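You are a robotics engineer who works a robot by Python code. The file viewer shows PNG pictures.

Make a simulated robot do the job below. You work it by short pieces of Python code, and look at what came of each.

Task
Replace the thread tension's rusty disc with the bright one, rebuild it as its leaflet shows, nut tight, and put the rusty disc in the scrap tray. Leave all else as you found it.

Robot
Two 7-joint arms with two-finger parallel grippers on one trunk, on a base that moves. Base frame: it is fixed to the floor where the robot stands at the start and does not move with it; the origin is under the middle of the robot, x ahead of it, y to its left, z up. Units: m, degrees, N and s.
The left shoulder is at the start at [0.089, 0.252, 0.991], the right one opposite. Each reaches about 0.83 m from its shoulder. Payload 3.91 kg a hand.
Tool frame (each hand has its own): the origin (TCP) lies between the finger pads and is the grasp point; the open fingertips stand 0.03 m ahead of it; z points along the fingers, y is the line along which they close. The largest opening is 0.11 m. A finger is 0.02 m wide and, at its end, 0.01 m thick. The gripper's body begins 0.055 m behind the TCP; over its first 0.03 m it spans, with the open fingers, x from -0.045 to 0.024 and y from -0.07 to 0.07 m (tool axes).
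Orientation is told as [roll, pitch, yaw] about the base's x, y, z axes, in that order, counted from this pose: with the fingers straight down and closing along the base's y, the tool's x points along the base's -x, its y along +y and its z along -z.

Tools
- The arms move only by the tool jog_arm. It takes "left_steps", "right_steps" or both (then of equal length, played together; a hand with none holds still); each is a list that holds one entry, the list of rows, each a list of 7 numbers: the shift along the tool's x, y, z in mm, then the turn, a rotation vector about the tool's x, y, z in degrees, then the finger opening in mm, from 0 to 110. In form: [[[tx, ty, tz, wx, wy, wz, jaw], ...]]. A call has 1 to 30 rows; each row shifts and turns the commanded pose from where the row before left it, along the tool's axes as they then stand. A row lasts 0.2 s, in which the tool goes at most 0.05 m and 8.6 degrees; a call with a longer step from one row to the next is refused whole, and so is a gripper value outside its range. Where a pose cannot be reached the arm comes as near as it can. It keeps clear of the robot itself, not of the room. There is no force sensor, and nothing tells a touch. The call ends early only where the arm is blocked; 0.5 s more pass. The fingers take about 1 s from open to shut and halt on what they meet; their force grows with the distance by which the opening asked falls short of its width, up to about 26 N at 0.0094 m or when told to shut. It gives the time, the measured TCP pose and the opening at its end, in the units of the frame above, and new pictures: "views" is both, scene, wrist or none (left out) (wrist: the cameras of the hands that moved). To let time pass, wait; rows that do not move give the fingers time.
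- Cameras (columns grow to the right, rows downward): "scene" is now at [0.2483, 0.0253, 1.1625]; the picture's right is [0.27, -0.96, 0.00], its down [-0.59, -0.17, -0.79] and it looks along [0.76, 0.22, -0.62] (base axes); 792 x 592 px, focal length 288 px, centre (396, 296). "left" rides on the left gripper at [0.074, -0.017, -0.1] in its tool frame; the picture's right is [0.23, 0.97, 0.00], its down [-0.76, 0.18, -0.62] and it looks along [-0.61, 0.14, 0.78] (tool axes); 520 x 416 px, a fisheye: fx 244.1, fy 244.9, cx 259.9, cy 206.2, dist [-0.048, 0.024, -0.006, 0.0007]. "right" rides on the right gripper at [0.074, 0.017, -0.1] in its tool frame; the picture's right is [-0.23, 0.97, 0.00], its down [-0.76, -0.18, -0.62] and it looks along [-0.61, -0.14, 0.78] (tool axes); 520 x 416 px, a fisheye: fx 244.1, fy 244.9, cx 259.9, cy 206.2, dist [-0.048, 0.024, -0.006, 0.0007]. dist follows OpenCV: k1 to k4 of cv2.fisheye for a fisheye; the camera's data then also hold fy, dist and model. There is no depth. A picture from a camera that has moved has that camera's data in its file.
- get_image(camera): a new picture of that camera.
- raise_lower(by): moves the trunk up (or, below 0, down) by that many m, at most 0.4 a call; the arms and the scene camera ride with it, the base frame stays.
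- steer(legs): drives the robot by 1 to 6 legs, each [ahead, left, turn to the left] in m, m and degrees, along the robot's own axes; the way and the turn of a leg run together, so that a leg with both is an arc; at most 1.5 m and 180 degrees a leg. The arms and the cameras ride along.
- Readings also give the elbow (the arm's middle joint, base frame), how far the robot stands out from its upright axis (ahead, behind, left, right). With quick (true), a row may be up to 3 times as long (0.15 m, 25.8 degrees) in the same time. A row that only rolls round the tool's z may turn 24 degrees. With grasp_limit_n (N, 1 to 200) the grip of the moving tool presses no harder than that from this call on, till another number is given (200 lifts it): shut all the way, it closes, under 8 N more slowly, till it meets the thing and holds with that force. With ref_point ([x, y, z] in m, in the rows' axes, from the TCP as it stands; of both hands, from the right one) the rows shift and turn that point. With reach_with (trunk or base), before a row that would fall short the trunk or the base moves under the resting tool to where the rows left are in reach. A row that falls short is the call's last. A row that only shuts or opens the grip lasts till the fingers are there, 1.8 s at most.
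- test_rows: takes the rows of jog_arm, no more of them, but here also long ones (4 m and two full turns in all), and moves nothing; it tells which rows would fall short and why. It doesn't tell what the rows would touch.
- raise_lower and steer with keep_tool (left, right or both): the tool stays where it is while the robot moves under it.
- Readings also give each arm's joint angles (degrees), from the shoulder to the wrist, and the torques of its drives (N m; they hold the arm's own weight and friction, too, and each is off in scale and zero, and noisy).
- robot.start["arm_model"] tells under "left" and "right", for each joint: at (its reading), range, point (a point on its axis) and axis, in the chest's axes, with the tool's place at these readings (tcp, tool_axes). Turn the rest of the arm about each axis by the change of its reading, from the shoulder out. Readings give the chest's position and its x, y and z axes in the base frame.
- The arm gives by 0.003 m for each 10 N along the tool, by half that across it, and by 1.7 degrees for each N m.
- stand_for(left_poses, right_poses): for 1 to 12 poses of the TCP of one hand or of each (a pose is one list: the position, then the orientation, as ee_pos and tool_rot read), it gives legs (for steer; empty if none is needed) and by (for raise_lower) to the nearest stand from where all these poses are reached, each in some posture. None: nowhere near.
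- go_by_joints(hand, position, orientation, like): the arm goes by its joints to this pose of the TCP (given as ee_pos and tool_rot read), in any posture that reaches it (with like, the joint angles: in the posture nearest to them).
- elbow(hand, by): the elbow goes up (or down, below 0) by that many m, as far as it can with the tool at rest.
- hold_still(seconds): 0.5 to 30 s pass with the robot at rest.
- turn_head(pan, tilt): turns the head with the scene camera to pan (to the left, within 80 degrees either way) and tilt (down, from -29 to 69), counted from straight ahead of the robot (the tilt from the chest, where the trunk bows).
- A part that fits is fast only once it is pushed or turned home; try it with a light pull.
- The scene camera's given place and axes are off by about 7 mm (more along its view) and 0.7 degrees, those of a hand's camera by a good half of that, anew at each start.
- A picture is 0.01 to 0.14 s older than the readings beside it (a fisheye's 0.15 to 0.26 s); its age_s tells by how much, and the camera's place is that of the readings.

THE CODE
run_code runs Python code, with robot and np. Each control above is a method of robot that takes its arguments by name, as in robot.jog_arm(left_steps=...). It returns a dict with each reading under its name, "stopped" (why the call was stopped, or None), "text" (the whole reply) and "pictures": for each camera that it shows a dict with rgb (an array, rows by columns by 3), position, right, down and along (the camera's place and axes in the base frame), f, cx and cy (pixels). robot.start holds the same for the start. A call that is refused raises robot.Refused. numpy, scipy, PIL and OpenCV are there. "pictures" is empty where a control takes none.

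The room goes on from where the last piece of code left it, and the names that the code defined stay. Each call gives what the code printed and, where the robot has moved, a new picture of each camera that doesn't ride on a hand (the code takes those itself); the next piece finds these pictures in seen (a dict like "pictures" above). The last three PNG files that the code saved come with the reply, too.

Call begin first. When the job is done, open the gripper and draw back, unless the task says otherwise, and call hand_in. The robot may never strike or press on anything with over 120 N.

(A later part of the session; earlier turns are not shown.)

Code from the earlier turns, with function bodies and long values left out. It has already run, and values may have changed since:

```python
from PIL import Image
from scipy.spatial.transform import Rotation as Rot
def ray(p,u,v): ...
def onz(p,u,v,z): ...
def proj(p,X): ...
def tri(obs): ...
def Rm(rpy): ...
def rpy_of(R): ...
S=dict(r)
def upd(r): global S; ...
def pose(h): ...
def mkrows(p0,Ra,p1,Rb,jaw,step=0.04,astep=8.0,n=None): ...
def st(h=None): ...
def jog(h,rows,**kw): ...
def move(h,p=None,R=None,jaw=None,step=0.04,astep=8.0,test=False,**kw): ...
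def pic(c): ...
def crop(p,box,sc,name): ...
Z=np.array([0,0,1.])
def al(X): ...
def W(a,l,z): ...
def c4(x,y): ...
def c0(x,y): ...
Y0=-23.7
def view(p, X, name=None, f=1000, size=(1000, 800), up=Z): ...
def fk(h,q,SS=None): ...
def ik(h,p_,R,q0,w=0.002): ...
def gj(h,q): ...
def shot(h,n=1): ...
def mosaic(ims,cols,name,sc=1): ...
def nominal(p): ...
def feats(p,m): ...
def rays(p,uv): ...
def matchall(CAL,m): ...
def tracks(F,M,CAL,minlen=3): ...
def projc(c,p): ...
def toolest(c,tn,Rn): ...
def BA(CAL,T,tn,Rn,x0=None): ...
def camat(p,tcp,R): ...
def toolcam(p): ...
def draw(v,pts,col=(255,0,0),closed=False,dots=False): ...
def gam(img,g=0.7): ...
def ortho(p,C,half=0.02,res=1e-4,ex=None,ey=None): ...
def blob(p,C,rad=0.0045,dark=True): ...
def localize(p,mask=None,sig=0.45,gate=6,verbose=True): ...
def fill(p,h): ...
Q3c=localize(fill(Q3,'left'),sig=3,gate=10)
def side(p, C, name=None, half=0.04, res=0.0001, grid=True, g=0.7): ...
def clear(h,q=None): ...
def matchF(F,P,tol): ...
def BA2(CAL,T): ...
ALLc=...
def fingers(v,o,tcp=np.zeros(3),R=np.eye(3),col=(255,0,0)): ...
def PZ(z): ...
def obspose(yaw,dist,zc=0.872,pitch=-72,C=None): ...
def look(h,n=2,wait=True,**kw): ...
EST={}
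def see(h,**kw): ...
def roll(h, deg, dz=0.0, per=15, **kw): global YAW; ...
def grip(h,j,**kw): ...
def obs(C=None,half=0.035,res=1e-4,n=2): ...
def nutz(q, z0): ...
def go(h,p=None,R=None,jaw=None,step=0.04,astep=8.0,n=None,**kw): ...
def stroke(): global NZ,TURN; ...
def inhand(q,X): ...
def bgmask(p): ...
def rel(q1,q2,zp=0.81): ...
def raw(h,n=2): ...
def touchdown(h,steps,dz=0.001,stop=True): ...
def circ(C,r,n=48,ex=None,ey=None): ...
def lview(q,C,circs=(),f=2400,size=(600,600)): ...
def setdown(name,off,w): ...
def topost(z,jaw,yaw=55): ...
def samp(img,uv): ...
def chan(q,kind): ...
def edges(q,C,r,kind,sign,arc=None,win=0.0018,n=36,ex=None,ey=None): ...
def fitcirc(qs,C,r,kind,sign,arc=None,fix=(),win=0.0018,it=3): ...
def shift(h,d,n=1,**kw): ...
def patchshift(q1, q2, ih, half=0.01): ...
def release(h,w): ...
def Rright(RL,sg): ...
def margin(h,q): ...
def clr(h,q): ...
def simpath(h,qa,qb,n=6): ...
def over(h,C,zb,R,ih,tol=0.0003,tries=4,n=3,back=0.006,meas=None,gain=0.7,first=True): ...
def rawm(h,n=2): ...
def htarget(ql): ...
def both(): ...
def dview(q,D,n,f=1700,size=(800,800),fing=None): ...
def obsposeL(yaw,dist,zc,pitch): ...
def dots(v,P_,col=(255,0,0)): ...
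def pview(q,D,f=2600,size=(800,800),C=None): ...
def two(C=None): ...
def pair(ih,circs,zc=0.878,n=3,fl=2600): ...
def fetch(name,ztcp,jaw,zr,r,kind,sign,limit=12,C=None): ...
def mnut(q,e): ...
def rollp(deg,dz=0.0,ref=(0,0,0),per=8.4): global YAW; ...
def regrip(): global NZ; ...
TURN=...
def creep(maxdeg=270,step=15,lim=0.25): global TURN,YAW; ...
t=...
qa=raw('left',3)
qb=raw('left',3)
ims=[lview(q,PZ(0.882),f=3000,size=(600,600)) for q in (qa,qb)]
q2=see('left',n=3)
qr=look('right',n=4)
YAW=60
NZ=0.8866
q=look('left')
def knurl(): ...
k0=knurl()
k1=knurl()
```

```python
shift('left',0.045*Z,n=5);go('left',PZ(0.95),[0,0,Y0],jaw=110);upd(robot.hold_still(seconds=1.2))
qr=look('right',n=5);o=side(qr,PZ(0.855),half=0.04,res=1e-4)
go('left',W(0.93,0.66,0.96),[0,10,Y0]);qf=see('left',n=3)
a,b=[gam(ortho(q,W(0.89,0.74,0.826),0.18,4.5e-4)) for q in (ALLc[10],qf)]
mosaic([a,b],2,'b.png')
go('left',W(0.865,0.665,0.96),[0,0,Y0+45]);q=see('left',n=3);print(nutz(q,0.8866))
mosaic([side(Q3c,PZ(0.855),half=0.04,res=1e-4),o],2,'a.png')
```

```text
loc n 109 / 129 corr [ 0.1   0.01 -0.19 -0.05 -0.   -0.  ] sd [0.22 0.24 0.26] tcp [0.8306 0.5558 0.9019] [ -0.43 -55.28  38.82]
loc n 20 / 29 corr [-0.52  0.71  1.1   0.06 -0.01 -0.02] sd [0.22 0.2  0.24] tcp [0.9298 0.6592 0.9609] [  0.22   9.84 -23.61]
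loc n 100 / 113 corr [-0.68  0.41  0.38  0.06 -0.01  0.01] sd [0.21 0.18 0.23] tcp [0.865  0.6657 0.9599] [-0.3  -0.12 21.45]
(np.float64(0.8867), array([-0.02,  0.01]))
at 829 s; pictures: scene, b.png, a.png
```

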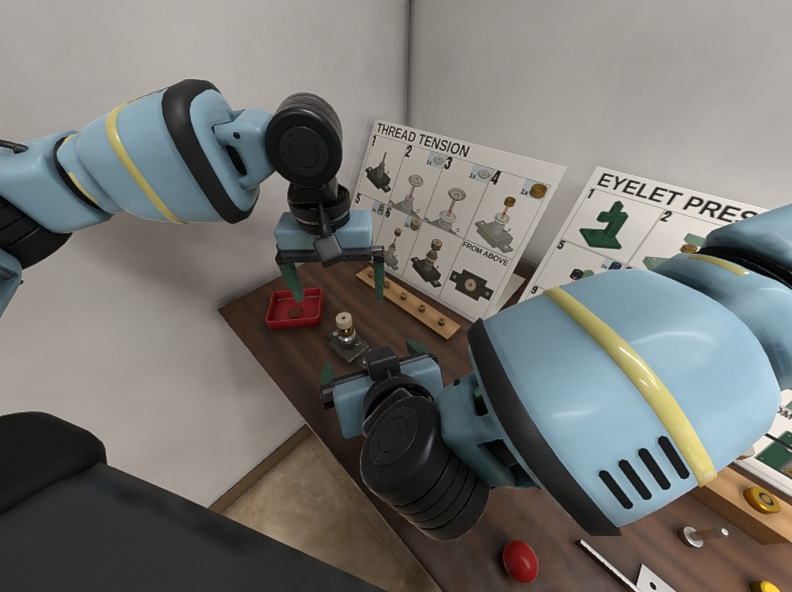

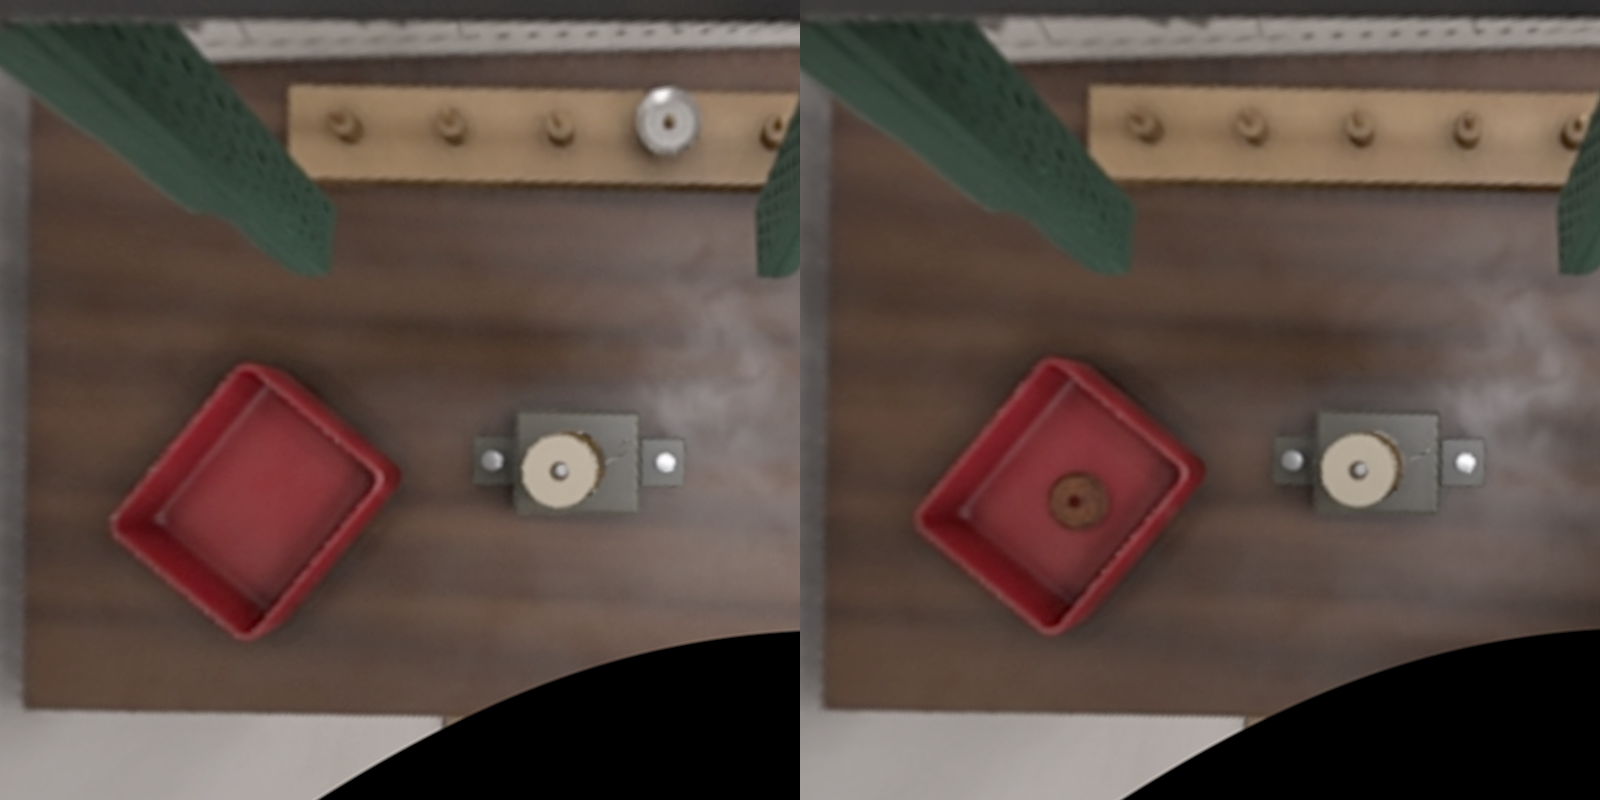

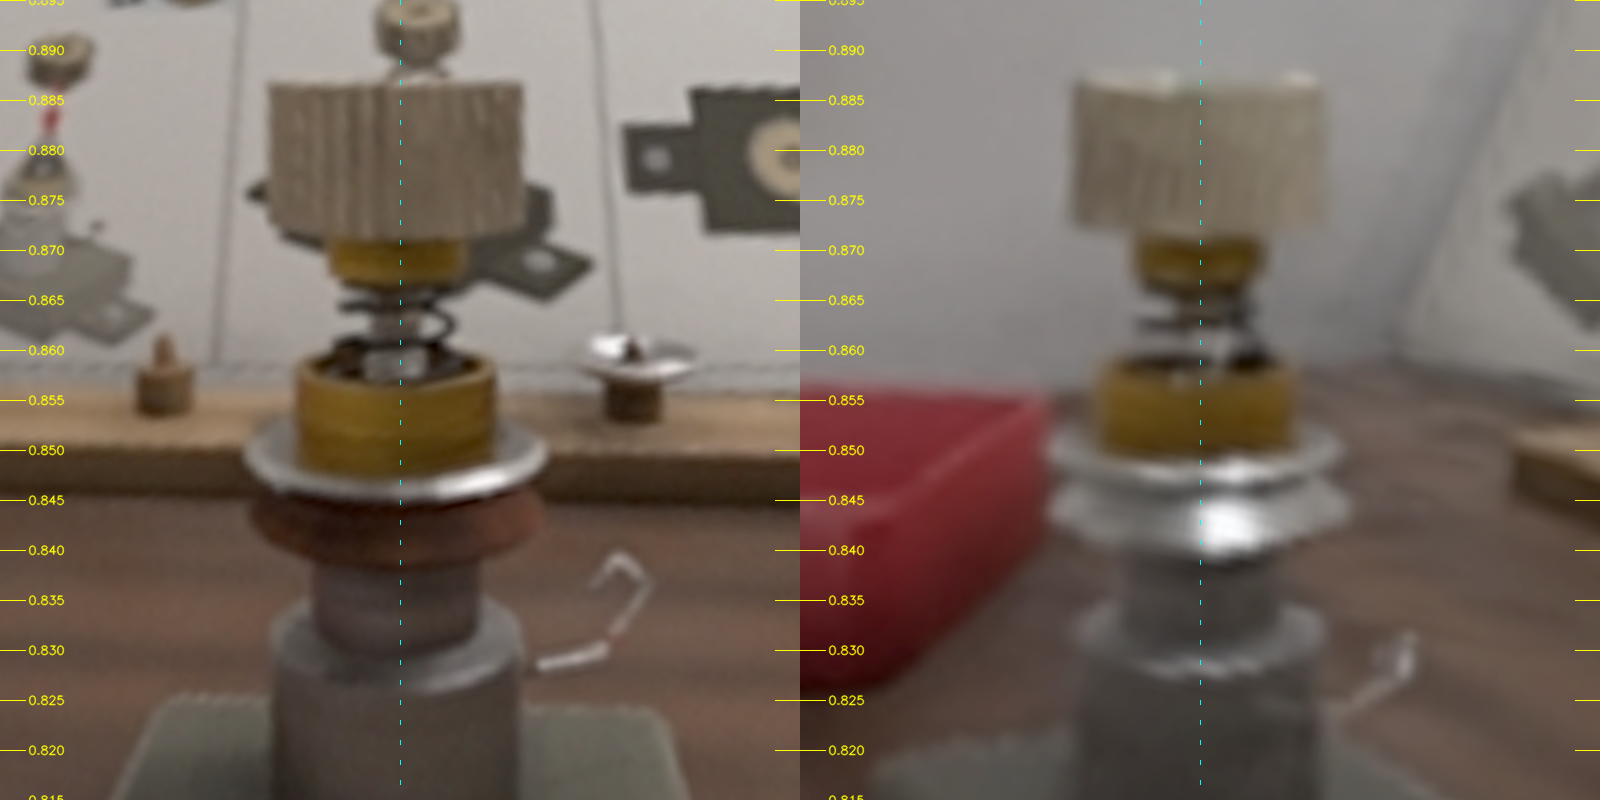

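```python
move('left',W(0.85,0.68,1.09),[0,0,Y0+10]);print(clear('left'))
move('right',W(0.84,0.55,0.99),[0,-50,Y0+60],step=0.02);print(clear('right'))
move('right',W(0.87,0.45,1.10),[0,-25,Y0+50],step=0.025);print(clear('right'))
move('right',W(0.93,0.20,1.13),[0,-5,Y0+25],step=0.03);print(clear('right'));st()
r=upd(robot.steer(legs=[[-0.20,0.0,0],[0,0,-20]]));print(S['robot x, y, heading'],al(S['left_ee_pos']),al(S['right_ee_pos']),clear('left'))
r=upd(robot.turn_head(pan=10,tilt=40))
```

```text
press 0.277 wall 0.150
press 0.131 wall 0.423
press 0.115 wall 0.527
press 0.114 wall 0.569
left [1.0527, 0.2821, 1.0932] [-0.2, 0.6, -13.8] open 0.1101 q [143.8, 44.5, -85.3, 101.3, 111.2, -106.8, 44.9] elb [0.8802, 0.5146, 1.182]
right [0.9671, 0.0191, 1.1032] [0.8, -21.7, 21.9] open 0.1101 q [145.7, 24.3, -75.4, 121.0, -79.0, 93.9, -100.5] elb [0.9519, -0.3062, 1.2172]
[0.383, 0.0346, -17.9] [0.7884 0.4595 1.0933] [0.7227 0.1904 1.1036] press 0.163 wall 0.293
at 840 s; pictures: scene
```

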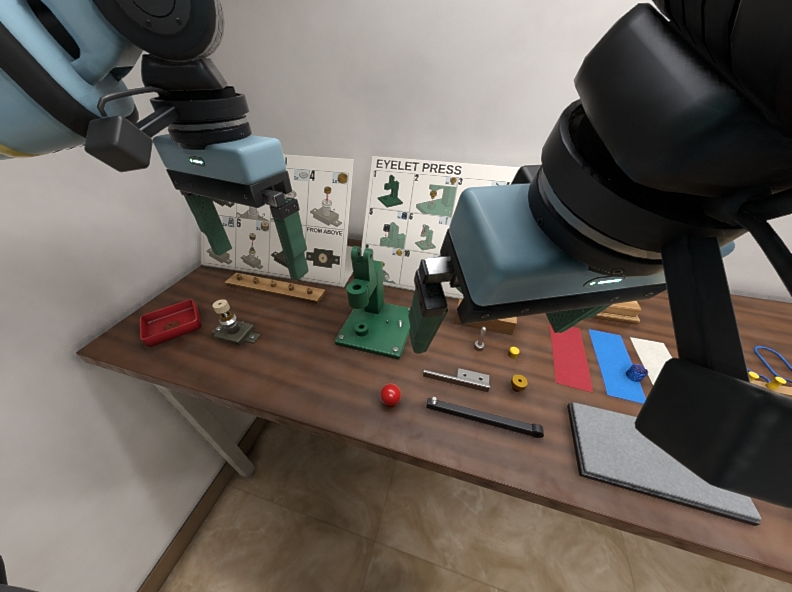

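```python
r=move('right',W(0.76,0.05,1.06),[0,-15,Y0+15],test=True)
r=move('right',W(0.76,0.05,1.06),[0,-15,Y0+15],step=0.025);st('right')
r=move('right',W(0.72,-0.08,1.10),[0,0,Y0],step=0.025);st()
r=upd(robot.hold_still(seconds=2))
p=pic('scene');crop(p,(100,200,700,470),2.5,'a.png');
```

```text
every row is in reach
right [0.7164, -0.2593, 1.06] [0.2, -15.1, -8.7] open 0.1101 q [138.9, 48.3, -76.9, 128.6, -78.4, 98.2, -107.2] elb [0.5279, -0.5135, 1.1638]
left [0.9069, 0.1034, 1.0932] [0.0, 0.3, -33.3] open 0.1101 q [144.1, 44.5, -85.2, 101.4, 111.1, -106.9, 45.1] elb [0.8221, 0.3823, 1.1832]
right [0.6265, -0.363, 1.0989] [-0.3, 0.1, -23.9] open 0.1101 q [145.4, 66.2, -75.3, 124.2, -59.0, 113.8, -107.9] elb [0.4247, -0.5489, 1.1561]
at 845 s; pictures: scene, a.png
```

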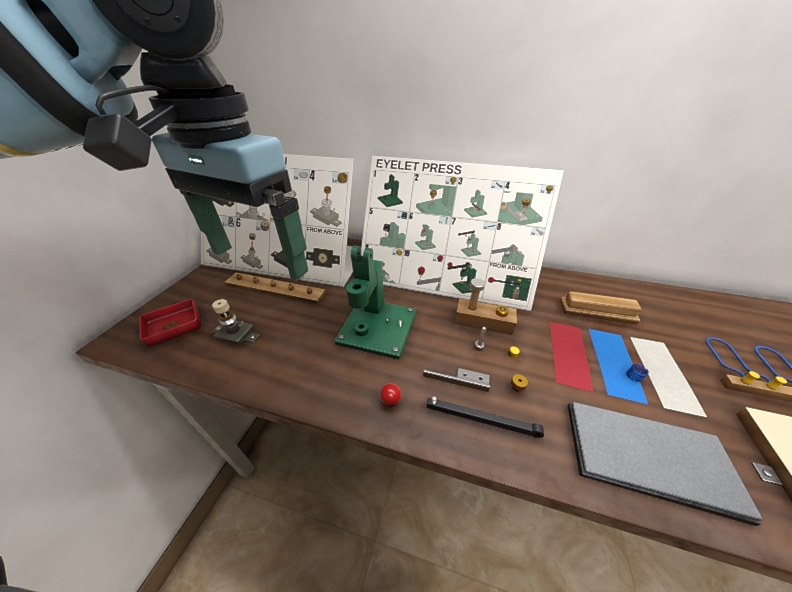

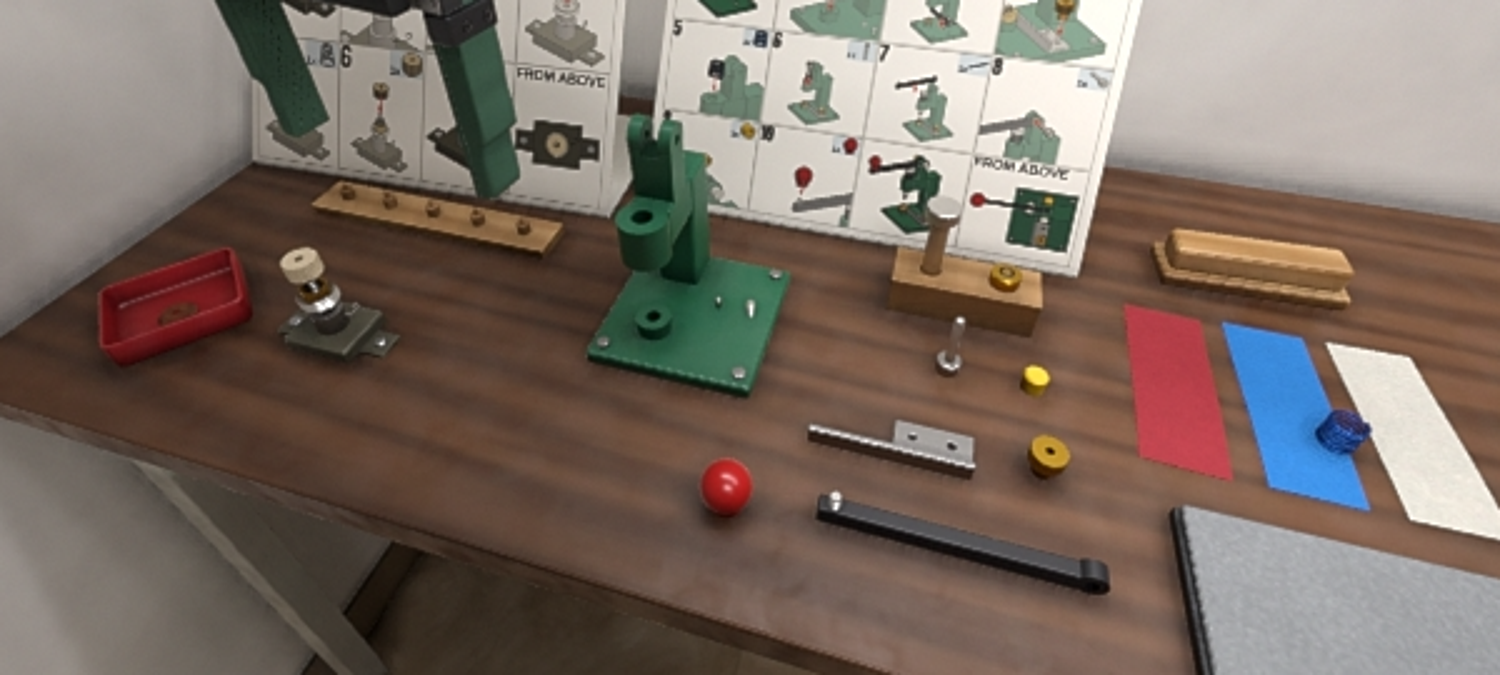

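Request:
hand_in()

```text
Handed in.
```

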